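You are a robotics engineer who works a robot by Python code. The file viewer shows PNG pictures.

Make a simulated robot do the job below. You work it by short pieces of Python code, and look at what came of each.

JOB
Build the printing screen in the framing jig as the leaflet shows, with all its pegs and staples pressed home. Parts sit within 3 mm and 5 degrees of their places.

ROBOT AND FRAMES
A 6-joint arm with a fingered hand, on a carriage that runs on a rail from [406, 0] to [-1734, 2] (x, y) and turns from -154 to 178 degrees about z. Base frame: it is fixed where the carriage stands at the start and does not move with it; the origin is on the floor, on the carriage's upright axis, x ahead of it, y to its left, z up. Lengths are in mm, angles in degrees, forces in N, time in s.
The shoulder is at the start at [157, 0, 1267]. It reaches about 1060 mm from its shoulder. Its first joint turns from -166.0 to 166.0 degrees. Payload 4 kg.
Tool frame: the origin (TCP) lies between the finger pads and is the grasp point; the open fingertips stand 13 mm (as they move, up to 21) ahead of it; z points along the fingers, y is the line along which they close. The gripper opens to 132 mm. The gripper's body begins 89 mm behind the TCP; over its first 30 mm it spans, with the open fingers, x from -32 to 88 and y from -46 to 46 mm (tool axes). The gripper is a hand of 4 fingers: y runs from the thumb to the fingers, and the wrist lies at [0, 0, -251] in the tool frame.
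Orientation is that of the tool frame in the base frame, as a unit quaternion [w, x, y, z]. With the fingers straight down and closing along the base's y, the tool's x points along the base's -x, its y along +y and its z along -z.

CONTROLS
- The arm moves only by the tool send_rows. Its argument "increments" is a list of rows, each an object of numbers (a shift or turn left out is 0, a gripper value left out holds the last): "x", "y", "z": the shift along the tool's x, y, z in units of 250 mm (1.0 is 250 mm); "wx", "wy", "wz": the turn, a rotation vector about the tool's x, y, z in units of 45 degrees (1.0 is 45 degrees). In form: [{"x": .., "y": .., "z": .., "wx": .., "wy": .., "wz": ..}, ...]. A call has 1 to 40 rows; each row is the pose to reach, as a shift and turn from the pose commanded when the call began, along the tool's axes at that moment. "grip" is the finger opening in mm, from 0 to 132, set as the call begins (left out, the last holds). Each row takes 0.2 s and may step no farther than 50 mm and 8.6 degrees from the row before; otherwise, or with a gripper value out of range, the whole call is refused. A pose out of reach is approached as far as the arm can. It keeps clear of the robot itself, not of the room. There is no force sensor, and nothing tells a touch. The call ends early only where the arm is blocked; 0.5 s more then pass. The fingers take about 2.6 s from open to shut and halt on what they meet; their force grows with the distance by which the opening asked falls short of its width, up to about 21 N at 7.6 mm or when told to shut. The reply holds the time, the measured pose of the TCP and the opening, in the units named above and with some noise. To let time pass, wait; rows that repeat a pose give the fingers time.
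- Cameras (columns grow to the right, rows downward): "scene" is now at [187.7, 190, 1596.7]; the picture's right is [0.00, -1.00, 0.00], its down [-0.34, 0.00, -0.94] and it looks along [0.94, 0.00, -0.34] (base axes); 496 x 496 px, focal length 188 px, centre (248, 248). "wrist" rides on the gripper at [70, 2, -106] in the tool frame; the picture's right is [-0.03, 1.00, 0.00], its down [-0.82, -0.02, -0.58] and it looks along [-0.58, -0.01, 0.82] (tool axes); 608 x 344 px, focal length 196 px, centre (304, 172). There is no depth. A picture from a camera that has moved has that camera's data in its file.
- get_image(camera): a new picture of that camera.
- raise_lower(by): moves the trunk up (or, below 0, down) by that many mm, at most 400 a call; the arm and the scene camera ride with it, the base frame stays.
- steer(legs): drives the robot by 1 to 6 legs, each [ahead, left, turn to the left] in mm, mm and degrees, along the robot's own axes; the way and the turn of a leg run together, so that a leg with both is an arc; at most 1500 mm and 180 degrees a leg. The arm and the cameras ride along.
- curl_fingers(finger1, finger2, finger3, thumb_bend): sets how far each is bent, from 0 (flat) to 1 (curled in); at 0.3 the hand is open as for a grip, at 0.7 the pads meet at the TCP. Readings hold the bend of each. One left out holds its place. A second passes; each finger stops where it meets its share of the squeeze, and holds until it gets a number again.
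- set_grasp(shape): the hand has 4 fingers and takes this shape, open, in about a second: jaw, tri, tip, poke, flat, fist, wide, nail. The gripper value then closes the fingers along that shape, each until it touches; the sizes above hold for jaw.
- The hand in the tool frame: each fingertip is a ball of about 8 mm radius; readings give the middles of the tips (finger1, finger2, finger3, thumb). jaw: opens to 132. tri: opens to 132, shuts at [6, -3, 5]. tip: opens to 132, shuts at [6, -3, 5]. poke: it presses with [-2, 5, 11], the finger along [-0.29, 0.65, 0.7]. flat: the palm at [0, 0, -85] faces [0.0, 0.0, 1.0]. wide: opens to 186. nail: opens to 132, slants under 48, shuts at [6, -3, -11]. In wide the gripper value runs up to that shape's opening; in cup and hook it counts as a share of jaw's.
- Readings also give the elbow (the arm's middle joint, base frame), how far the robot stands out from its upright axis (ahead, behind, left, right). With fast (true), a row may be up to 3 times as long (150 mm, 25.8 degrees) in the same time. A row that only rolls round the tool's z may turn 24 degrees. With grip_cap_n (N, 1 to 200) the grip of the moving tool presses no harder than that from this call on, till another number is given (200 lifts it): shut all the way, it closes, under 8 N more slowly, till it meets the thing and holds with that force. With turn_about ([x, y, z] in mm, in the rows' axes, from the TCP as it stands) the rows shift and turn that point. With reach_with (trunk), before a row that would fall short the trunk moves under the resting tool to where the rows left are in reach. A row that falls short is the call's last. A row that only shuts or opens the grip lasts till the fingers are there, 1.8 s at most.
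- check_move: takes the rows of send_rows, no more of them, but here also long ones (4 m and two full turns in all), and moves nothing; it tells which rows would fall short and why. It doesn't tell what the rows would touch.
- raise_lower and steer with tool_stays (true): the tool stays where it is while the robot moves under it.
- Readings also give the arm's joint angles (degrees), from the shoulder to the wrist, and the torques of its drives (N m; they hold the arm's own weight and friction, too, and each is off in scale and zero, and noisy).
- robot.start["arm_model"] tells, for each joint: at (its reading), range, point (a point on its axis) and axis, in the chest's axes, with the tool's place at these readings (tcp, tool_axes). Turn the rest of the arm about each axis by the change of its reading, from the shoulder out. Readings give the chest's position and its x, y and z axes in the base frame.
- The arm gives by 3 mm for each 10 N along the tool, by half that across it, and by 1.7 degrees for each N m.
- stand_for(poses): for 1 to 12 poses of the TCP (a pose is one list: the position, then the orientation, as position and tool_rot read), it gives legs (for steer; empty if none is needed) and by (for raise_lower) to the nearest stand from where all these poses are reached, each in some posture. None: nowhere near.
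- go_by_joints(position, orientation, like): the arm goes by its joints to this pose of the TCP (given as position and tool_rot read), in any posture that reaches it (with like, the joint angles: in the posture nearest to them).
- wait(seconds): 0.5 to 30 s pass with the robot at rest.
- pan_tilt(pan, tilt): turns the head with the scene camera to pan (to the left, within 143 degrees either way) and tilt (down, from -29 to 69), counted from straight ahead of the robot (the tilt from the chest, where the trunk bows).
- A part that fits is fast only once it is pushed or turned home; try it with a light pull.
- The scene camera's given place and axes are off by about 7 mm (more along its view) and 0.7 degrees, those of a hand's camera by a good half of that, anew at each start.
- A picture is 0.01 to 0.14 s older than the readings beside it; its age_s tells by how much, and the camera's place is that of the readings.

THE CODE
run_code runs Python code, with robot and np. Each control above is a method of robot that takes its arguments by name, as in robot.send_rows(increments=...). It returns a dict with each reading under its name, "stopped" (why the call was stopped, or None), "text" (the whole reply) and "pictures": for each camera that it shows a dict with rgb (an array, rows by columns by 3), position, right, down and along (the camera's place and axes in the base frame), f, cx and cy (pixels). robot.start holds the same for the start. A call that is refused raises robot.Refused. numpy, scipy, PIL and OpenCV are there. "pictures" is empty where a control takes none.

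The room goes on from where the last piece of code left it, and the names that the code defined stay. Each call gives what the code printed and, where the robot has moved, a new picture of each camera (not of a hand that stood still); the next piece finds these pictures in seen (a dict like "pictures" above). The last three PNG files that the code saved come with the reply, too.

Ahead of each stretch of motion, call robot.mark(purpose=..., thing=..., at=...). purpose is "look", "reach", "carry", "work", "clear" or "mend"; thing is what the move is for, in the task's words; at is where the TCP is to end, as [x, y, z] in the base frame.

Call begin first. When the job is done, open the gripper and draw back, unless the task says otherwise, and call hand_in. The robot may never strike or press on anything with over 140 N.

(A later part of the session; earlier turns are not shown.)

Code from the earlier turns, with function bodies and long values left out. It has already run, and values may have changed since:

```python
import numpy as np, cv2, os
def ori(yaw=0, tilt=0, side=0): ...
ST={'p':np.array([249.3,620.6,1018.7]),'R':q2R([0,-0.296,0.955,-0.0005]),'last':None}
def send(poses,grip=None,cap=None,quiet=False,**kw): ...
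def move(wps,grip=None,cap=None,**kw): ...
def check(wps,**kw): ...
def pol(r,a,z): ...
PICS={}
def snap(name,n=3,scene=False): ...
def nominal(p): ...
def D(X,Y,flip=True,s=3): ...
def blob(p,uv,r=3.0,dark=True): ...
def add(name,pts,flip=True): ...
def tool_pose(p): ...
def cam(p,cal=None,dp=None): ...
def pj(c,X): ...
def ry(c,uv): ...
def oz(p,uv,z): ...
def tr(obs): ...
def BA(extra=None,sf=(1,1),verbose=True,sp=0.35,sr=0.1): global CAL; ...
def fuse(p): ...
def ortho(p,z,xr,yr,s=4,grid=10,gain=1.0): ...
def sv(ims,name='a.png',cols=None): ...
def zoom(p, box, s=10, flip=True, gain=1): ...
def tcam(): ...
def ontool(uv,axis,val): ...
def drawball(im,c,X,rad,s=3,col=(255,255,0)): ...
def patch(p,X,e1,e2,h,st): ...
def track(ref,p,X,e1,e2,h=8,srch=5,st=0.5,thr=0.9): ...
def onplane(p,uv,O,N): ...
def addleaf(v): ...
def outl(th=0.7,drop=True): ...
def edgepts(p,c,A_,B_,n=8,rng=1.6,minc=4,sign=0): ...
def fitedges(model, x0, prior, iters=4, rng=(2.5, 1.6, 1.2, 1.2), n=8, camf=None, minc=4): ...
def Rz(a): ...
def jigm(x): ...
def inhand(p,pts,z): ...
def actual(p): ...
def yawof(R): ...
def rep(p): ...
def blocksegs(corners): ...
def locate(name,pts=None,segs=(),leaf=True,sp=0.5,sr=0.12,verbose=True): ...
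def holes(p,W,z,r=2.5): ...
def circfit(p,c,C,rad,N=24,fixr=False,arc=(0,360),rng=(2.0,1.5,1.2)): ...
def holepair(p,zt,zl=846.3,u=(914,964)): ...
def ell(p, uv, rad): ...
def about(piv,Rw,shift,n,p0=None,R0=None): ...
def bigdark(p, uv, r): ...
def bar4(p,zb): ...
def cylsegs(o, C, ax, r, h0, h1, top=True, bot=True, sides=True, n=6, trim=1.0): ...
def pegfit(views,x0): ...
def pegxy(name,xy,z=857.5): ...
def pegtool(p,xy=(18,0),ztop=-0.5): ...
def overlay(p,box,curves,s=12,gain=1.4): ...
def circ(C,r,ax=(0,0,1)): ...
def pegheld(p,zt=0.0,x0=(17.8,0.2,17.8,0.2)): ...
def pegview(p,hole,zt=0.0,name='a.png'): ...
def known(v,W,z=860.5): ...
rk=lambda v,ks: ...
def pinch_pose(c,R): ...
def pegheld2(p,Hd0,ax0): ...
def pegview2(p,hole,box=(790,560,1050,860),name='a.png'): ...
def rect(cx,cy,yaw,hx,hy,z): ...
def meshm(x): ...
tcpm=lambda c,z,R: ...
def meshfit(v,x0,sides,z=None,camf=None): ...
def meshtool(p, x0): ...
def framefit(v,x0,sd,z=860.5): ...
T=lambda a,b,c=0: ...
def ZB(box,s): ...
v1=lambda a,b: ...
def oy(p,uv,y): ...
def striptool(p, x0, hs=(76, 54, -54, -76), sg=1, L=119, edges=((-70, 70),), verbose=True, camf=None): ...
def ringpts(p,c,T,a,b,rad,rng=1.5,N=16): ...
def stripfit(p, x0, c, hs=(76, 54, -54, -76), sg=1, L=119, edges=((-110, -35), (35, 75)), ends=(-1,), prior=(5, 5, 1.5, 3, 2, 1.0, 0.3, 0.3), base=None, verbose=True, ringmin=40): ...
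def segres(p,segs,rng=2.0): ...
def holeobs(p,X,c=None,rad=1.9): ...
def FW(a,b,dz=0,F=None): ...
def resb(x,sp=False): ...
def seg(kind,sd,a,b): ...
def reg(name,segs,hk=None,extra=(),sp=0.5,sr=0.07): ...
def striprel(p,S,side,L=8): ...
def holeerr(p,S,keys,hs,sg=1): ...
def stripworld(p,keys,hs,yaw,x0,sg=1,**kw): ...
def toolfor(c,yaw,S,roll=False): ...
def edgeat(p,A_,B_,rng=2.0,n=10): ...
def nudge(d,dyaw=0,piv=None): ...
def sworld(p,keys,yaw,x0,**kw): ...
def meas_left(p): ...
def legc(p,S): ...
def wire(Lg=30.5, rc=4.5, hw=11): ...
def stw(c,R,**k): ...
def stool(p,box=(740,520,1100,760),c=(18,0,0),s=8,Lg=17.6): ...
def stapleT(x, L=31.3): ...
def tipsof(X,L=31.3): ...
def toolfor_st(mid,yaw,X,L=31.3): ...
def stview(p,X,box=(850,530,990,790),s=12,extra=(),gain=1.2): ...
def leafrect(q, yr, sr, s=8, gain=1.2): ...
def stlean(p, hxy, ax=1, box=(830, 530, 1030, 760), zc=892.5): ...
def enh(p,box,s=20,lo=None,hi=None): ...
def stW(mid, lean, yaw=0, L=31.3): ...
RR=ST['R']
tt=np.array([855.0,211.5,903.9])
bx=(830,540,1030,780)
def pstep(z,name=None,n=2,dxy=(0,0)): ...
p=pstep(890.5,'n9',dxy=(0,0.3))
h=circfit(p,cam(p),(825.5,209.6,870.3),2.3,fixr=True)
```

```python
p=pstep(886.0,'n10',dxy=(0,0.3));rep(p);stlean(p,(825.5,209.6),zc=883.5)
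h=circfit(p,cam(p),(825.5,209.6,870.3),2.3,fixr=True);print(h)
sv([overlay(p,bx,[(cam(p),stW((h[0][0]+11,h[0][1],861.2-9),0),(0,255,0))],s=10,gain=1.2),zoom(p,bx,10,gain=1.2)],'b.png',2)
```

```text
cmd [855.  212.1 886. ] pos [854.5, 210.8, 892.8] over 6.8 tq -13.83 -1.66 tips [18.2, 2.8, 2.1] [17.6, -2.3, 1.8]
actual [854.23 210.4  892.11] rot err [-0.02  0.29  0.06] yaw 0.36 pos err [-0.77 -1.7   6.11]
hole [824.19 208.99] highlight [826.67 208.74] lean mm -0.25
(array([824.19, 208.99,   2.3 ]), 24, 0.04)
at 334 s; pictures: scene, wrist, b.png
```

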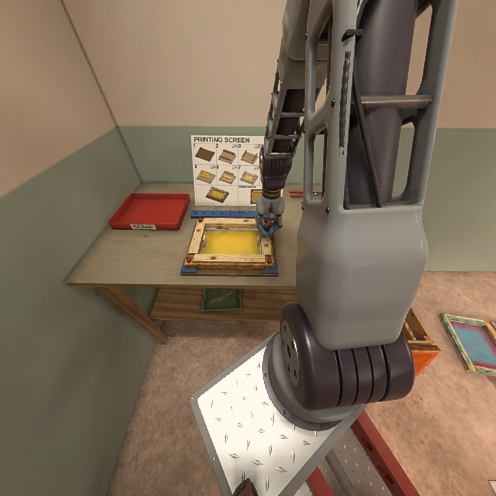

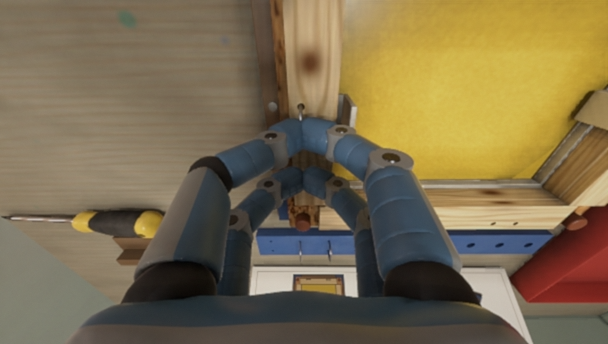

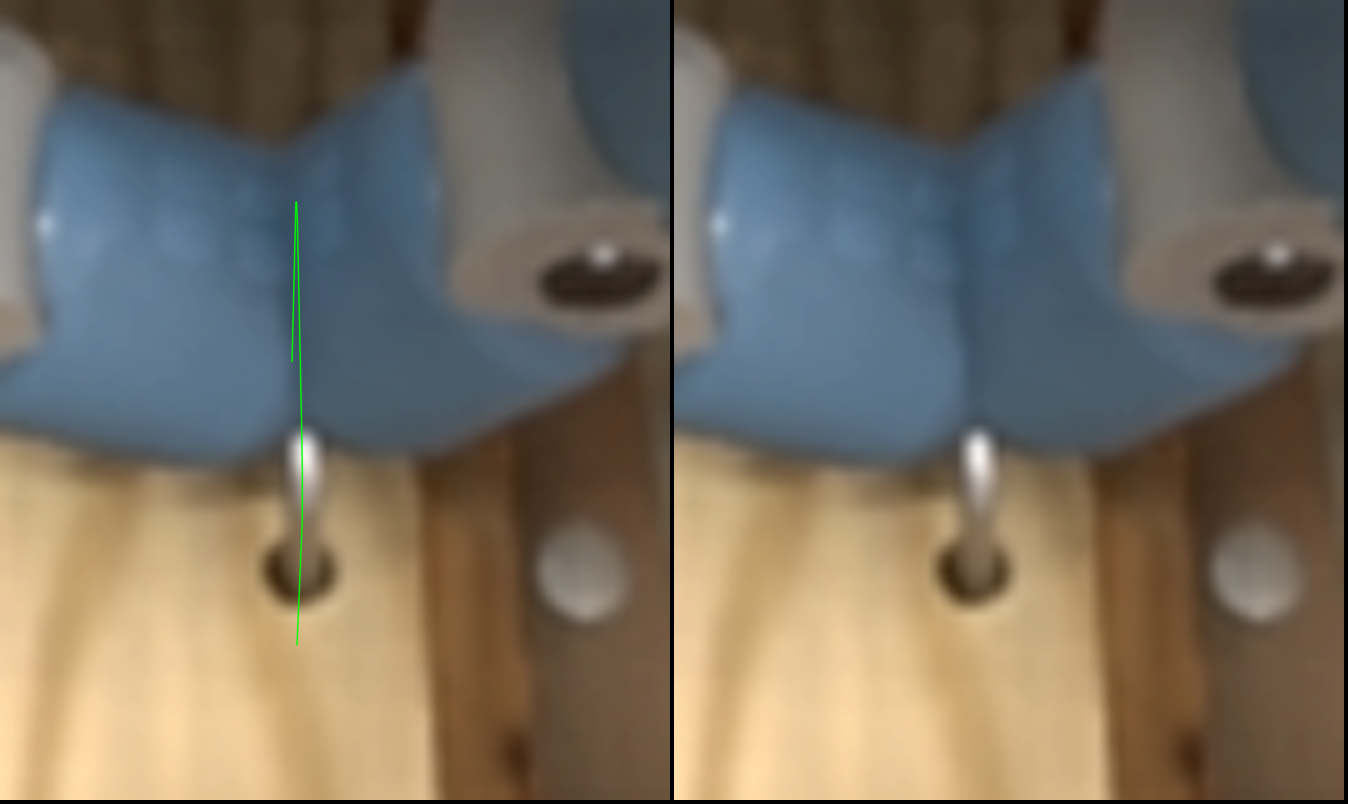

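```python
p=pstep(882.0,'n11',dxy=(0,0.0));rep(p)
def sth(p,hxy,zc=892.5):
    c=cam(p);x,n,e=circfit(p,c,(hxy[0],hxy[1],870.3),2.3,fixr=True)
    u0,v0=D(1000,720);u1,v1=D(840,540);g=p['rgb'][int(v0):int(v1),int(u0):int(u1)].astype(float).min(2)
    g=cv2.GaussianBlur(g,(0,0),0.7);i,j=np.unravel_index(g.argmax(),g.shape);uv=blob(p,(int(u0)+j+.5,int(v0)+i+.5),2.5,dark=False)
    t,R=actual(p);ex=-R.apply([1,0,0]);ex[2]=0;ex/=np.linalg.norm(ex);H=np.r_[x[:2],870.3]
    o,d=ry(c,uv);s=(2.6-(o-H)@ex)/(d@ex);P_=o+s*d
    return round(P_[2],2),round(np.cross(ex,P_-H)[2],2)
for k in ['k17','k18','k20','n5','n6','n7','n8','n9','n10','n11']: print(k,sth(PICS[k],(825.3,209.6)),actual(PICS[k])[0][2].round(1))
h=circfit(p,cam(p),(825.5,209.6,870.3),2.3,fixr=True);print(h)
sv([overlay(p,bx,[(cam(p),stW((h[0][0]+11,h[0][1],861.2-12),0),(0,255,0))],s=10,gain=1.2),zoom(p,bx,10,gain=1.2)],'b.png',2)
```

```text
cmd [855.  212.1 882. ] pos [854.6, 211.0, 892.3] over 10.3 tq -10.25 0.35 tips [18.2, 2.8, 2.1] [17.6, -2.3, 1.8]
actual [854.86 211.26 891.41] rot err [-0.07  0.47  0.11] yaw 0.41 pos err [-0.14 -0.84  9.41]
k17 (np.float64(892.61), np.float64(-1.91)) 902.8
k18 (np.float64(892.38), np.float64(-0.73)) 904.8
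k20 (np.float64(892.09), np.float64(-0.06)) 905.4
n5 (np.float64(892.26), np.float64(3.22)) 886.3
n6 (np.float64(892.68), np.float64(1.5)) 902.7
n7 (np.float64(890.68), np.float64(0.14)) 900.4
n8 (np.float64(889.95), np.float64(-0.24)) 899.3
n9 (np.float64(885.39), np.float64(-0.37)) 895.0
n10 (np.float64(883.17), np.float64(-0.28)) 892.1
n11 (np.float64(882.7), np.float64(-0.26)) 891.4
(array([824.53, 209.67,   2.29]), 24, 0.06)
at 335 s; pictures: scene, wrist, b.png
```

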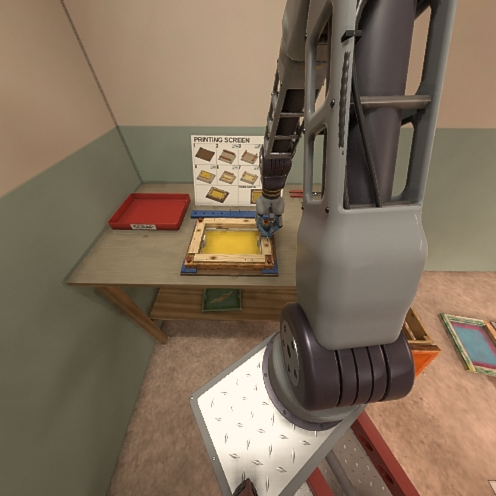

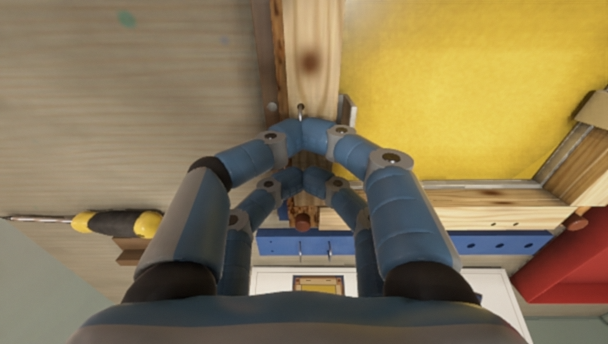

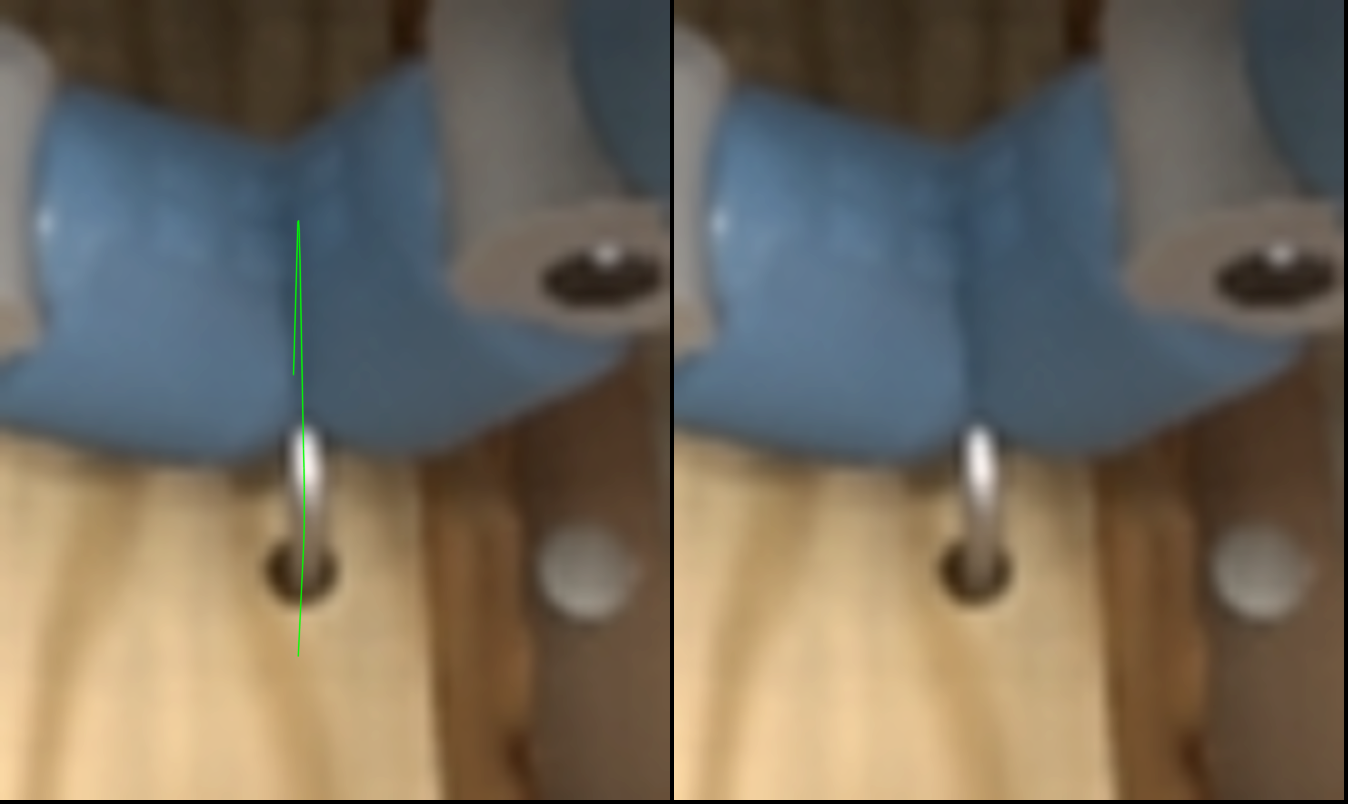

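```python
p=pstep(876.5,'n12',dxy=(0,0.0));rep(p)
print(sth(p,(825.3,209.6)))
h=circfit(p,cam(p),(825.5,209.6,870.3),2.3,fixr=True);print(h)
sv([zoom(PICS['n11'],bx,10,gain=1.2),zoom(p,bx,10,gain=1.2)],'b.png',2)
```

```text
cmd [855.  212.1 876.5] pos [854.7, 212.4, 890.7] over 14.2 tq -3.75 2.32 tips [18.2, 2.8, 2.1] [17.6, -2.3, 1.8]
actual [855.19 211.84 891.05] rot err [-0.11  0.68  0.06] yaw 0.36 pos err [ 0.19 -0.26 14.55]
(np.float64(883.62), np.float64(-0.09))
(array([824.85, 210.13,   2.3 ]), 24, 0.09)
at 336 s; pictures: scene, wrist, b.png
```

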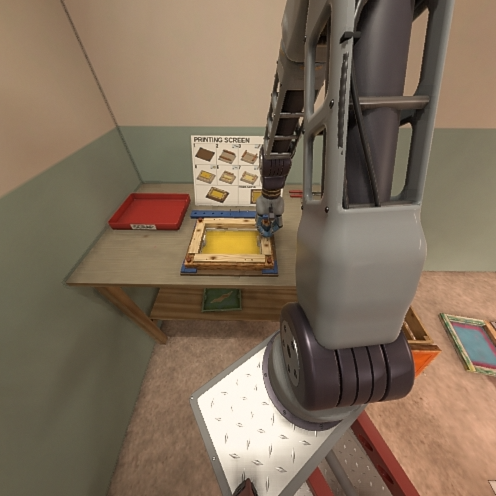

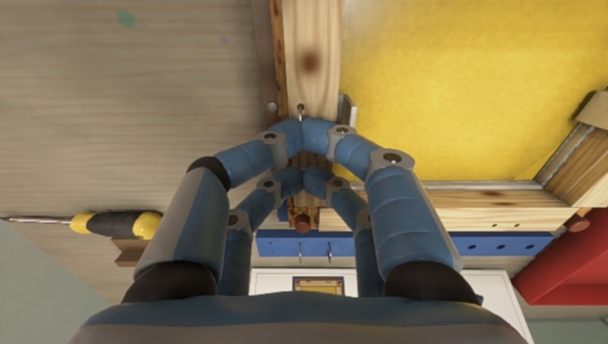

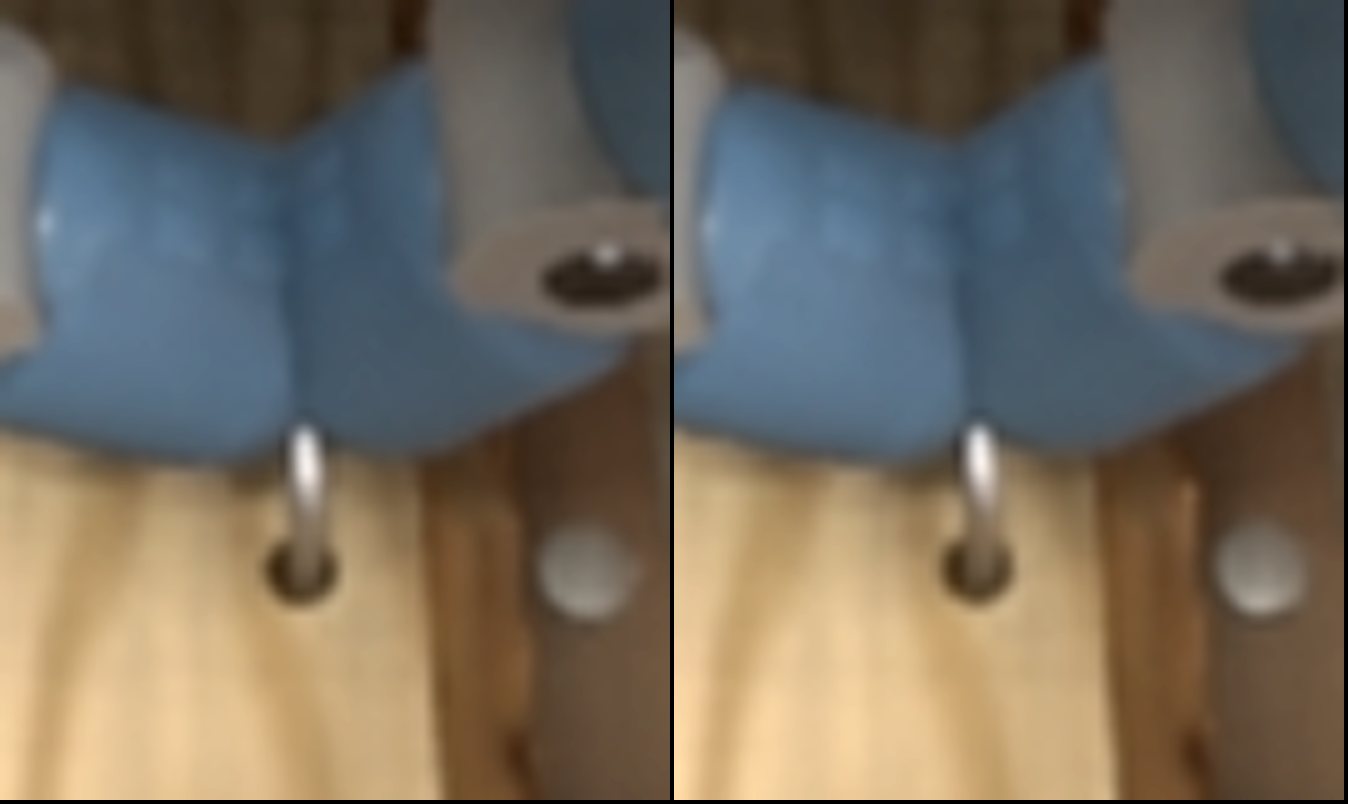

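```python
def rise(z=903,thing='staple'):
    t=ST['p'].copy();t[2]=z;robot.mark(purpose='clear',thing=thing,at=[float(v) for v in t]);move([(t,None,12)])
def torack(y,via):
    R0=ori(0);t=np.array([1049.7,y,853.3])
    wps=list(via)+[((1040,y,905),R0,35),((1049.7,y,880),R0,16),(t,R0,10)]
    robot.mark(purpose='reach',thing='staple',at=[float(v) for v in t]);move(wps,grip=14,cap=10)
def rackview(p,y,name='b.png'):
    bx=(800,500,1060,800)
    sv([overlay(p,bx,[(cam(p),stW((1031.2,y,820.6),0),(0,255,0)),(tcam(),[(29,0,-1),(7,0,-1)],(255,0,0))],s=9,gain=1.2),zoom(p,bx,9,gain=1.2)],name,2)
print(PICS['k9a']['cp'],actual(PICS['k9a'])[0])
rise(904)
p=snap('n13',4);fuse(p);print('staple 1 crown',sth(p,(825.3,209.6)))
torack(204.6,[((880,211,914),ori(0),25)])
p=snap('s2a',4);fuse(p);rep(p)
rackview(p,204.3);rackview(PICS['k9a'],164.3,'a.png')
```

```text
[1049.7  164.1  853.3] [1048.70821449  164.04131844  852.6086174 ]
t 336.8 cmd [855.  212.1 904. ] err [-1.9 -0.9 -1.6] rot err [-0.   -0.   -0.07] w 1.2 stopped None
staple 1 crown (np.float64(883.8), np.float64(-0.71))
t 339.7 cmd [1049.7  204.6  853.3] err [-0.7 -0.3 -1.6] rot err [-0.11  0.   -0.34] w 14.5 stopped None
actual [1049.21  203.81  852.59] rot err [-0.06 -0.03 -0.2 ] yaw -0.2 pos err [-0.49 -0.79 -0.71]
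at 340 s; pictures: scene, wrist, b.png, a.png
```

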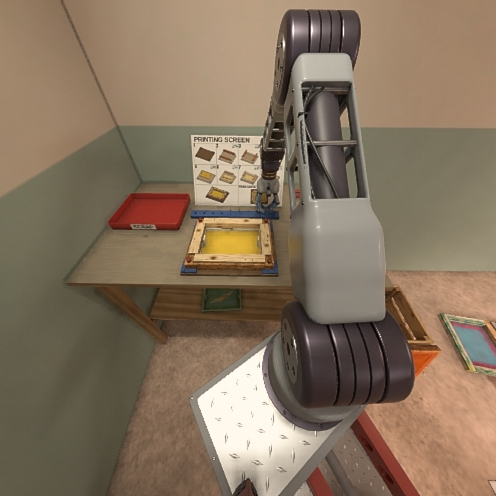

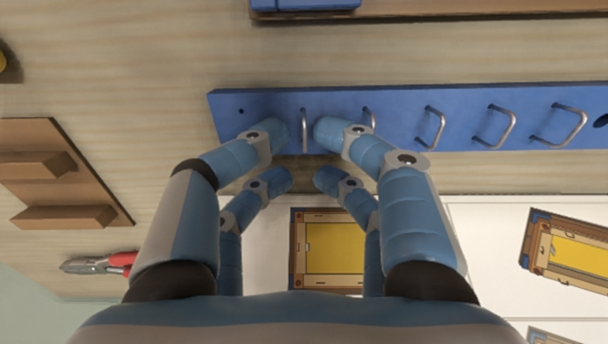

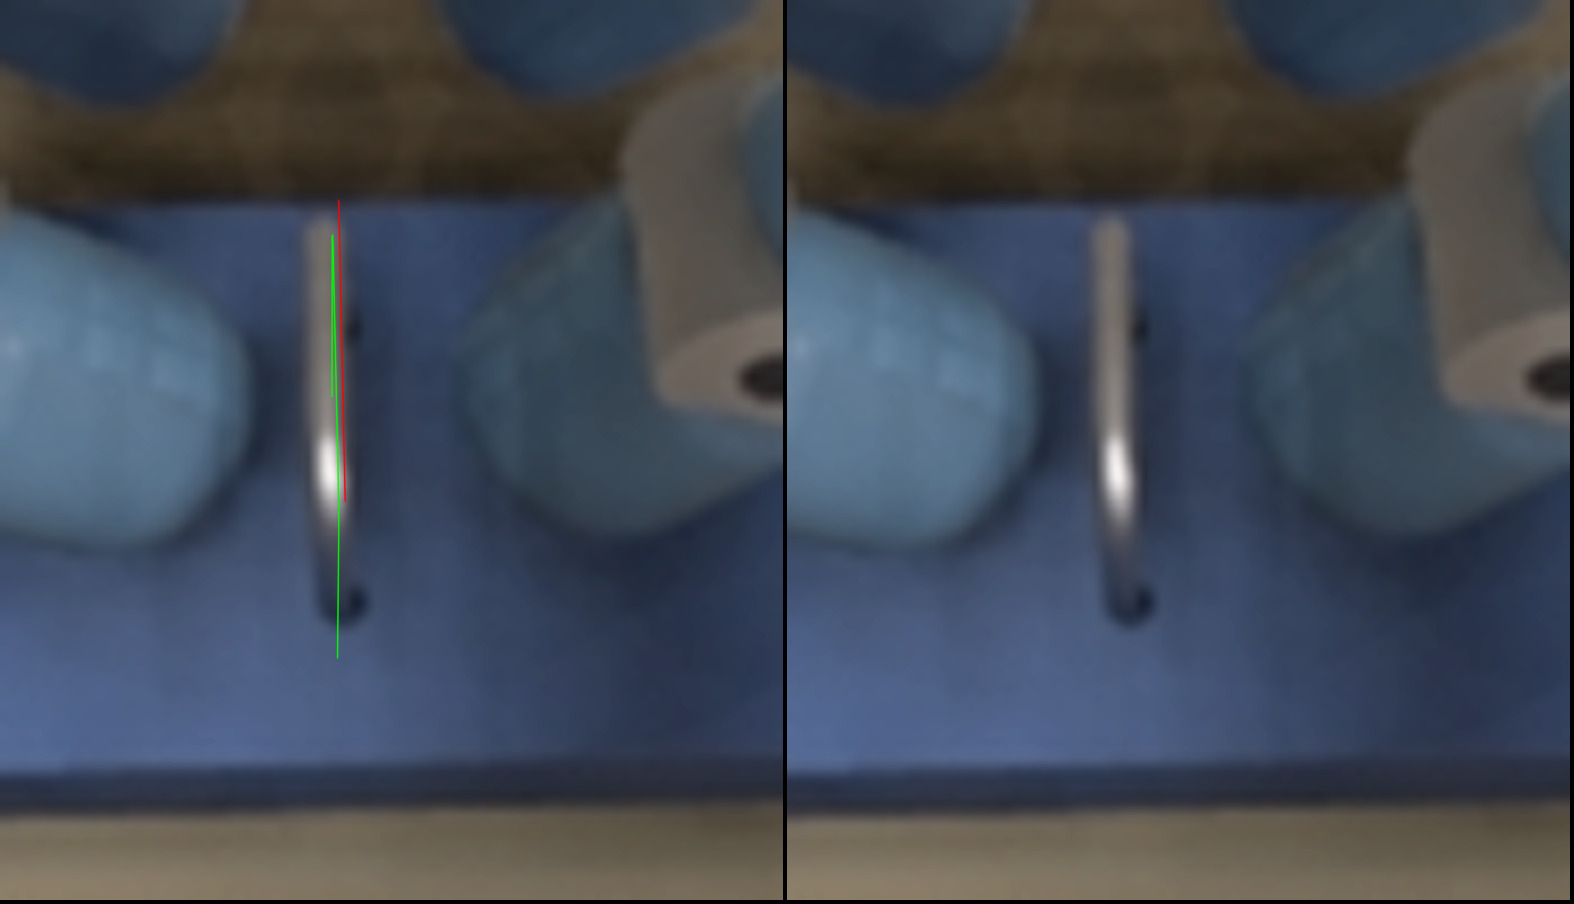

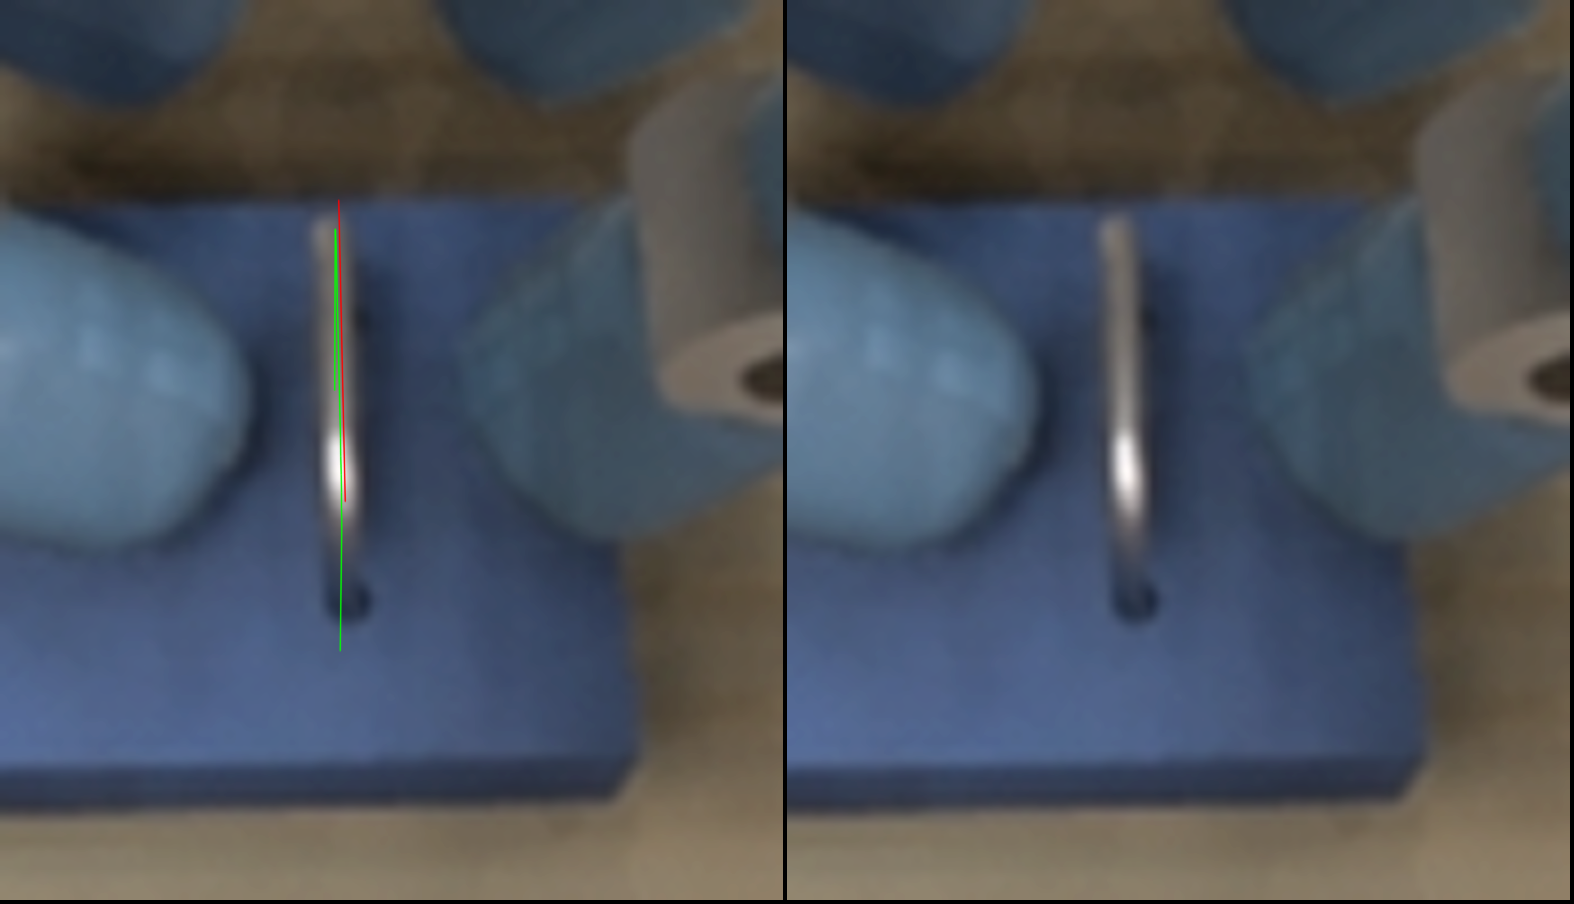

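```python
def pick(dy=2.0,dx=0.0):
    t=ST['p']+[dx,dy,0];R0=ST['R'];robot.mark(purpose='reach',thing='staple',at=[float(v) for v in t])
    send([(t,R0)]*4,grip=0,cap=10)
    t2=t+[0,0,22];robot.mark(purpose='carry',thing='staple',at=[float(v) for v in t2])
    move([(t+[0,0,12],R0,5),(t2,R0,8)])
pick()
p=snap('s2b',5);fuse(p);rep(p);print(ST['last']['fingertips'])
X=np.array([18.3,-2,-5.5,0.5,0,-2])
sv(stview(p,X,box=(830,530,1030,790),s=10),'b.png',2)
```

```text
t 340.9 cmd [1049.7  206.6  853.3] err [-0.6 -1.1 -0.9] rot err [-0.11 -0.11 -0.34] w 0.0 stopped None
t 342.4 cmd [1049.7  206.6  875.3] err [ 0.  -2.4 -0.7] rot err [-0.11 -0.11 -0.34] w 0.0 stopped None
actual [1049.63  205.29  875.29] rot err [-0.05 -0.13 -0.27] yaw -0.27 pos err [-0.07 -1.31 -0.01]
[[18.0, 1.2, 4.1], [-17.8, 3.6, 5.0], [-17.8, -7.3, 5.1], [17.8, -6.0, 4.8]]
at 342 s; pictures: scene, wrist, b.png
```

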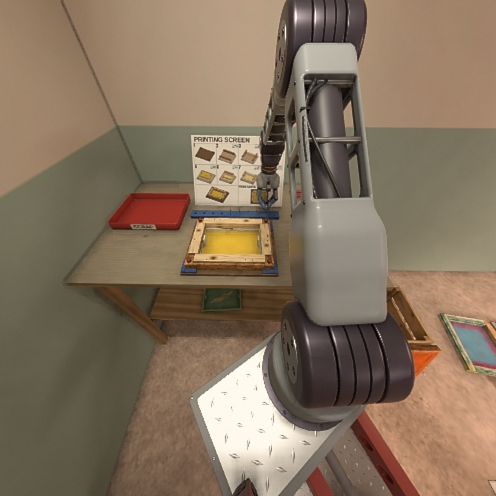

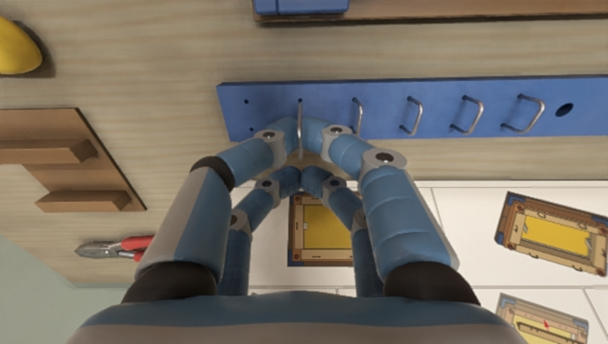

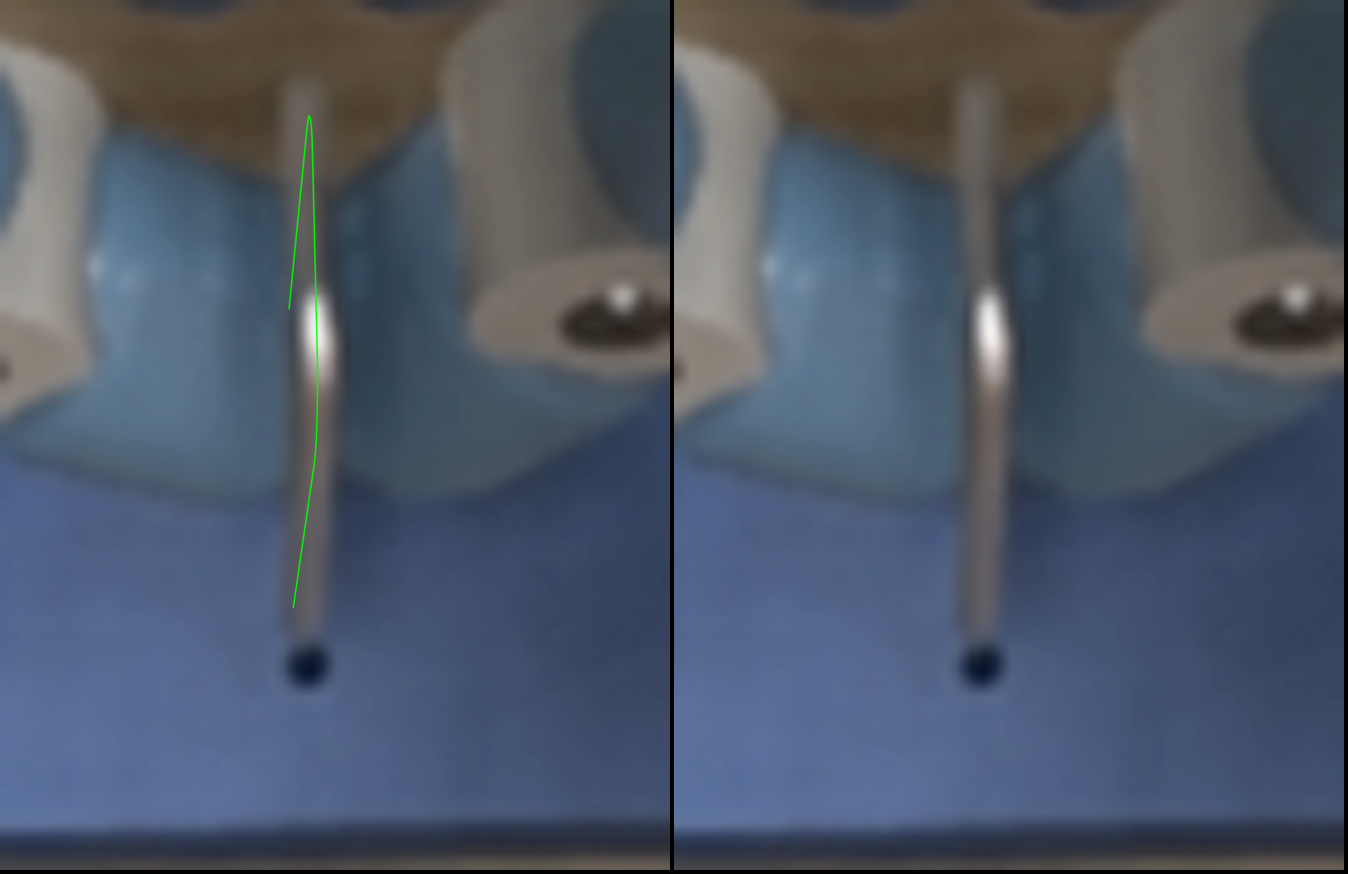

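```python
bx=(860,530,980,760)
ims=[]
for Xc in ([18.3,-2,-5.5,1,0,-0.5],[17.0,-1.8,-5.5,1.5,6,-0.7],[16.5,-1.8,-5.5,1.5,9,-0.7]):
    ims.append(overlay(p,bx,[(tcam(),stapleT(np.array(Xc)),(0,255,0))],s=12,gain=1.3));print(tipsof(np.array(Xc)))
ims.append(overlay(PICS['k10'],bx,[(tcam(),stapleT(np.array([18.3,-2,-5.5,1,0,-3.5])),(0,255,0))],s=12,gain=1.3))
sv(ims,'b.png',4)
```

```text
(array([29.29832465, -1.53489028, 25.7971329 ]), array([ 7.30167535, -1.9188286 , 25.80048348]))
(array([31.20773297, -1.14582017, 24.47336105]), array([ 9.33574883, -1.69358515, 26.77906334]))
(array([32.25724748, -1.15540637, 23.68875898]), array([10.53555003, -1.68922514, 27.1359168 ]))
at 342 s; pictures: b.png
```

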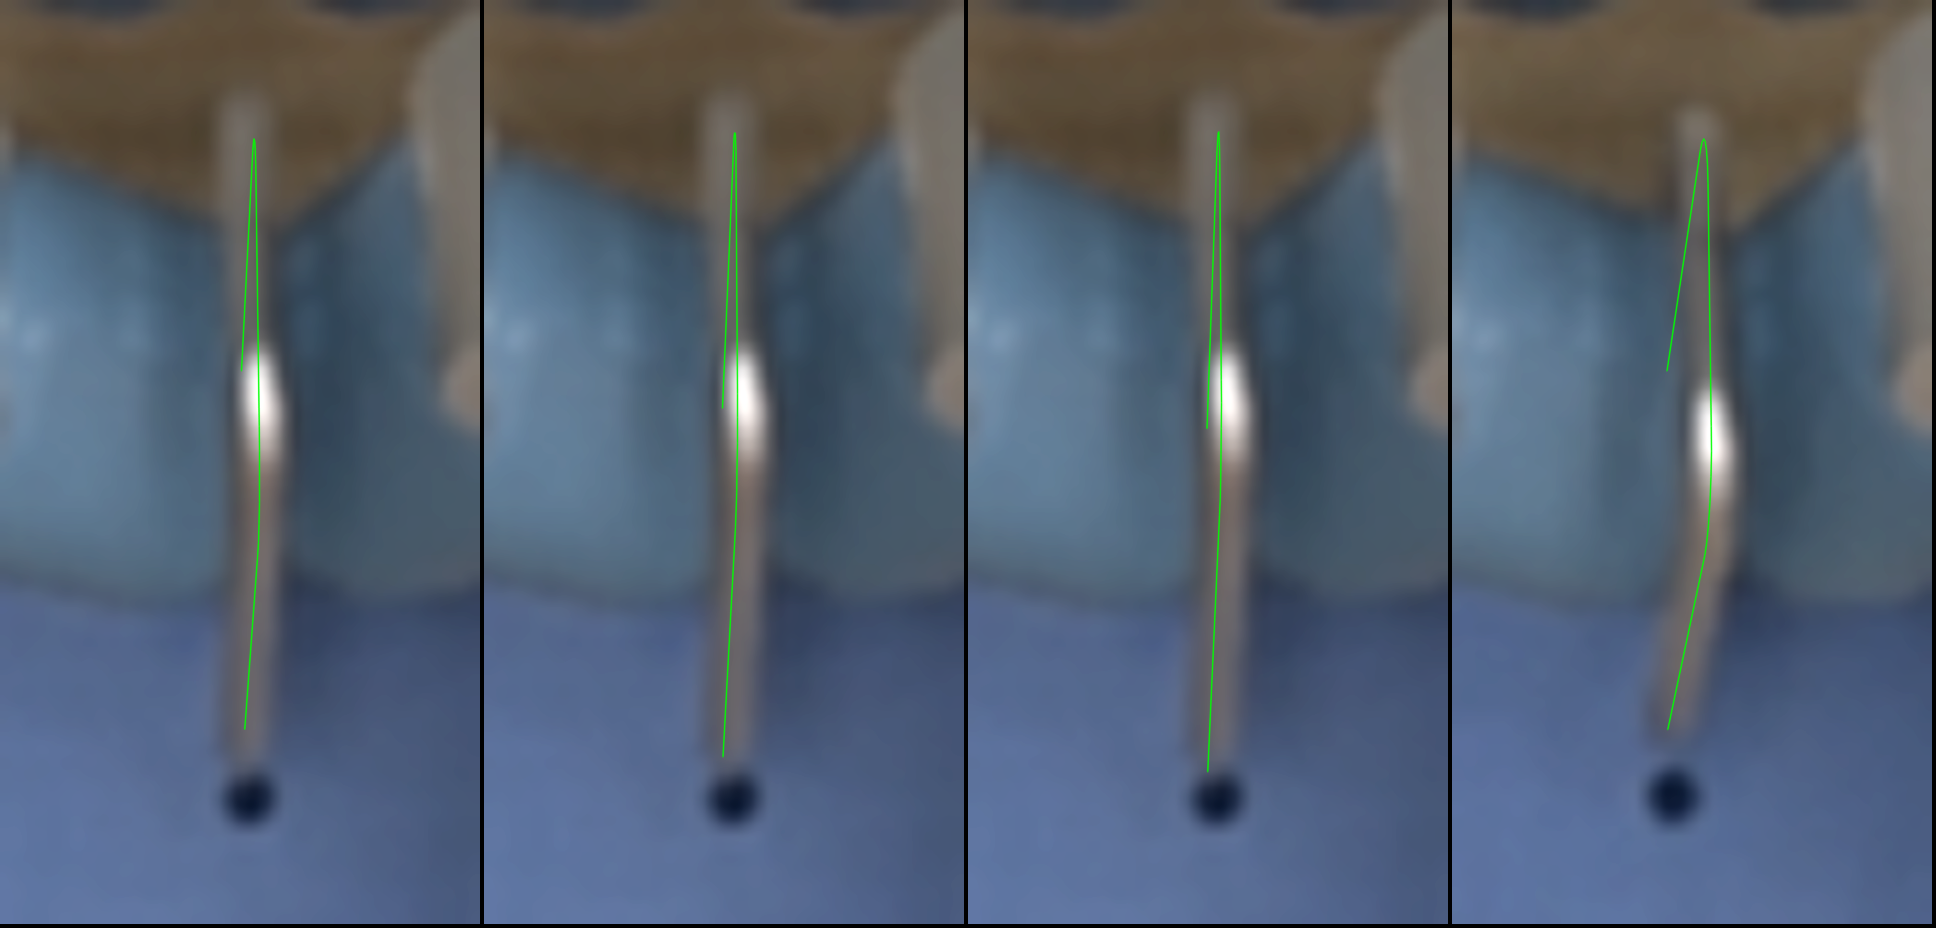

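```python
X=np.array([16.8,-1.7,-5.5,2.2,6,-0.4])
def carry(mid,yaw,X,via,off=(0.5,0.5,0.7)):
    tt,RR=toolfor_st((mid[0],mid[1],874.3),yaw,X);tt=tt+off
    p0=ST['p'];wps=[(p0+[-3,0,25],ST['R'],14)]+list(via)+[(tt+[0,0,16],RR,20),(tt,RR,7)]
    ck=check(wps);robot.mark(purpose='carry',thing='staple',at=[float(v) for v in tt]);move(wps)
def hover(name,X,hxy,yaw):
    p=snap(name,5);fuse(p);rep(p)
    h=circfit(p,cam(p),(hxy[0],hxy[1],870.3),2.3,fixr=True);print('hole',h)
    t,R=actual(p);a,b=tipsof(X);print('tips',(t+R.apply(a)).round(2),(t+R.apply(b)).round(2))
    bx=(860,530,990,780);H=h[0];zt=(t+R.apply(a))[2]
    sv([overlay(p,bx,[(tcam(),stapleT(X),(0,255,0)),(cam(p),[(H[0],H[1],870.3),(H[0],H[1],zt)],(255,0,0))],s=12,gain=1.2),zoom(p,bx,12,gain=1.2),enh(p,(880,660,970,780),20)],'b.png',3)
    return p,H
tt,RR=toolfor_st((732.4,278.5,874.3),-90,X);print(tt)
carry((732.4,278.5),-90,X,[((1010,215,925),ori(-10),22),((790,255,925),ori(-82),22)])
p,H=hover('s2c',X,(732.4,289.5),-90)
```

```text
[734.7238357  261.2924226  901.87453793]
every row is in reach
fingertips at the last pose, as now bent (base frame): [[735.0, 279.0, 896.0], [739.0, 243.0, 899.0], [728.0, 243.0, 899.0], [728.0, 279.0, 895.0]]
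t 346.9 cmd [735.2 261.8 902.6] err [-0.8  0.3 -0.8] rot err [ 0.    0.19 -0.24] w 0.0 stopped None
actual [734.85 262.19 902.14] rot err [-0.04  0.01 -0.17] yaw -87.96 pos err [-0.37  0.4  -0.43]
hole (array([732.24, 290.22,   2.3 ]), 21, 0.09)
tips [732.61 290.39 874.55] [732.54 268.39 874.56]
at 347 s; pictures: scene, wrist, b.png
```

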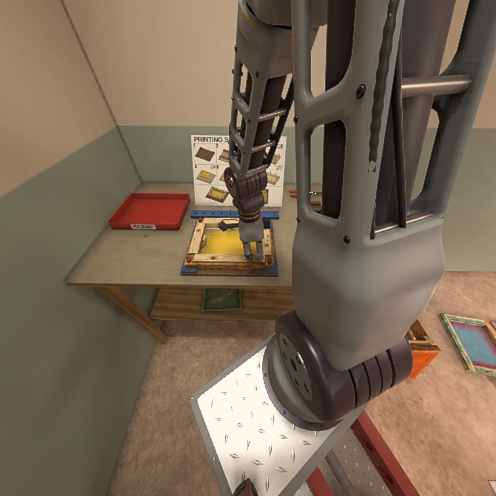

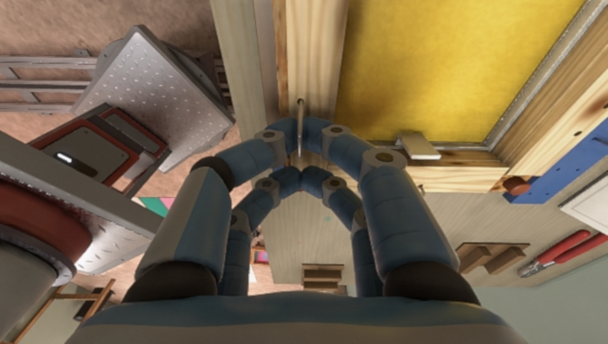

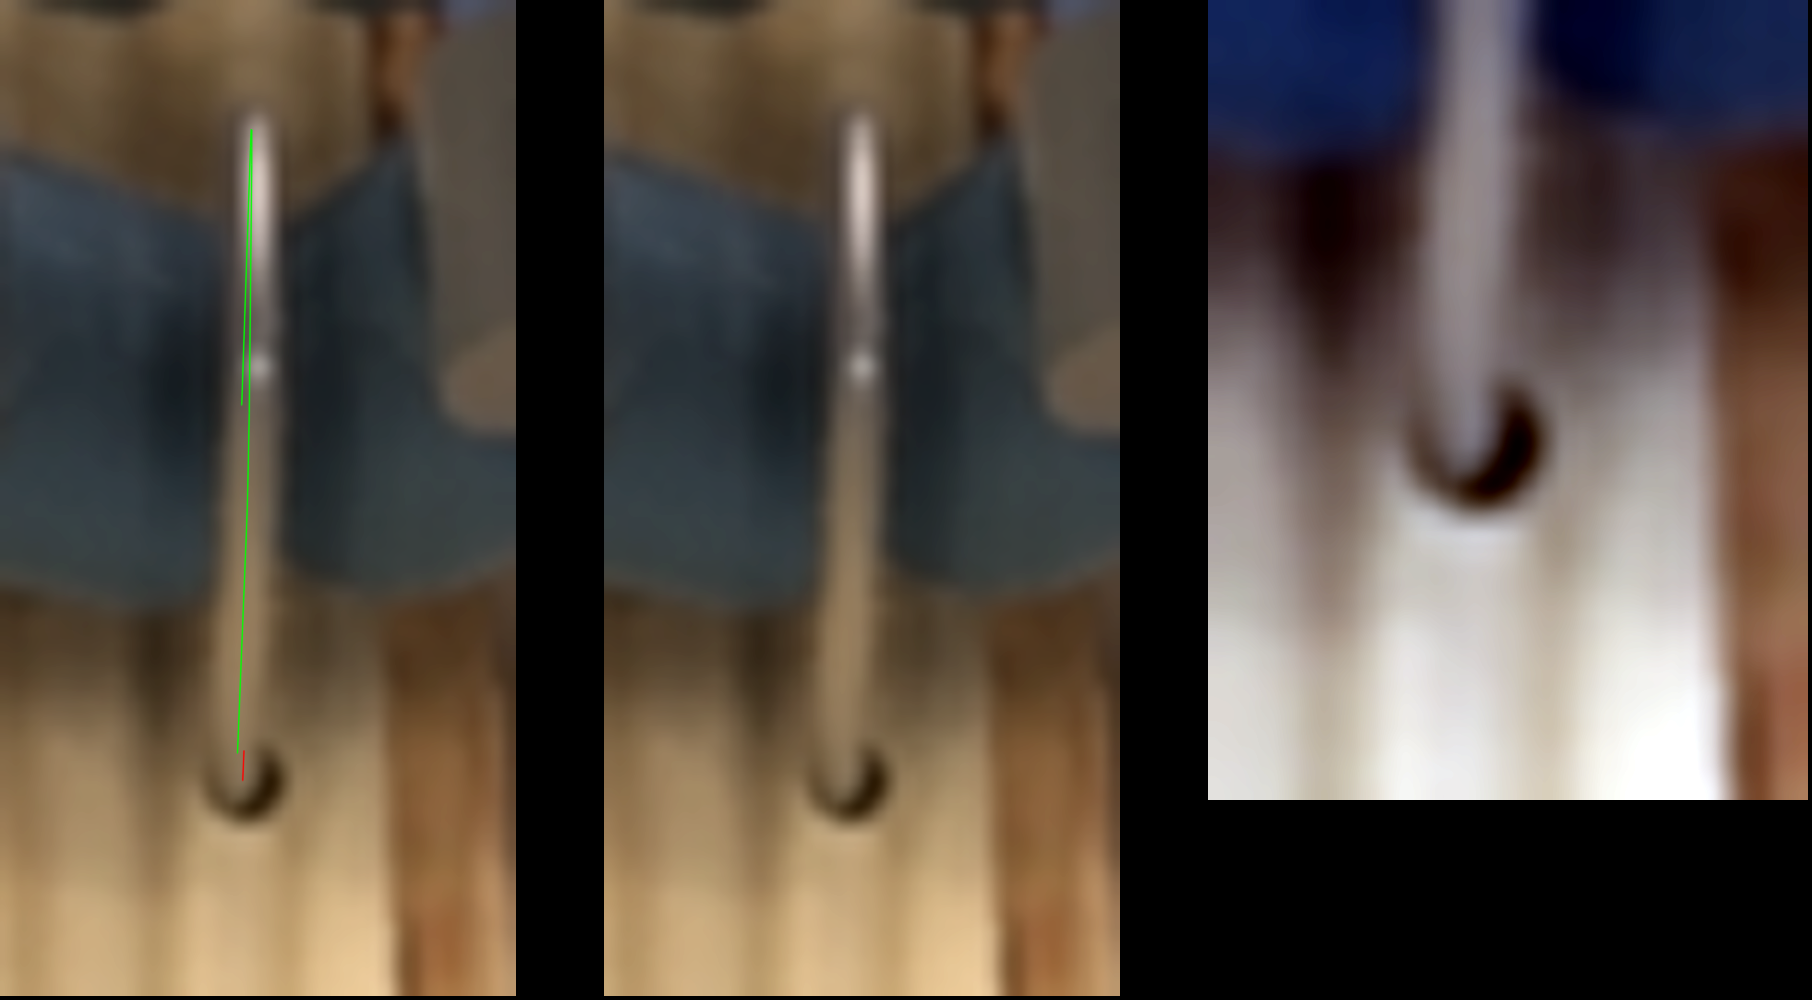

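```python
X=np.array([17.9,-1.95,-5.5,1.8,6,-0.8])
def crownz(X): return (ST['p']+ST['R'].apply(X[:3]))[2]
def lower(d1,d2,X,zc=892.6):
    p0=ST['p'].copy();R0=ST['R'];dz=zc-crownz(X)
    a=p0+[d1[0],d1[1],-1.5];b=p0+[d1[0],d1[1],-7];c=p0+[d1[0]+d2[0],d1[1]+d2[1],dz]
    robot.mark(purpose='carry',thing='staple',at=[float(v) for v in c]);move([(a,R0,2),(b,R0,3),(c,R0,3)])
def inview(name,X,hxy):
    p=snap(name,5);fuse(p);rep(p)
    h=circfit(p,cam(p),(hxy[0],hxy[1],870.3),2.3,fixr=True);print('hole',h)
    t,R=actual(p);a,b=tipsof(X);print('tips',(t+R.apply(a)).round(2),(t+R.apply(b)).round(2),'crown',(t+R.apply(X[:3])).round(2))
    bx=(860,530,990,780);H=h[0]
    sv([overlay(p,bx,[(tcam(),stapleT(X),(0,255,0))],s=12,gain=1.2),zoom(p,bx,12,gain=1.2),enh(p,(880,650,970,770),20)],'b.png',3)
    return p,H
lower((-0.6,-1.1),(-0.9,0.3),X)
p,H=inview('s2d',X,(732.3,290))
```

```text
t 348.6 cmd [733.7 261.  889. ] err [-0.4  0.8 -0.3] rot err [ 0.    0.2  -0.08] w 0.0 stopped None
actual [733.58 261.39 889.03] rot err [-0.07  0.03 -0.08] yaw -87.87 pos err [-0.15  0.4   0.05]
hole (array([731.57, 290.11,   2.3 ]), 20, 0.05)
tips [731.12 290.66 861.31] [731.26 268.66 861.34] crown [730.99 279.69 892.63]
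at 349 s; pictures: scene, wrist, b.png
```

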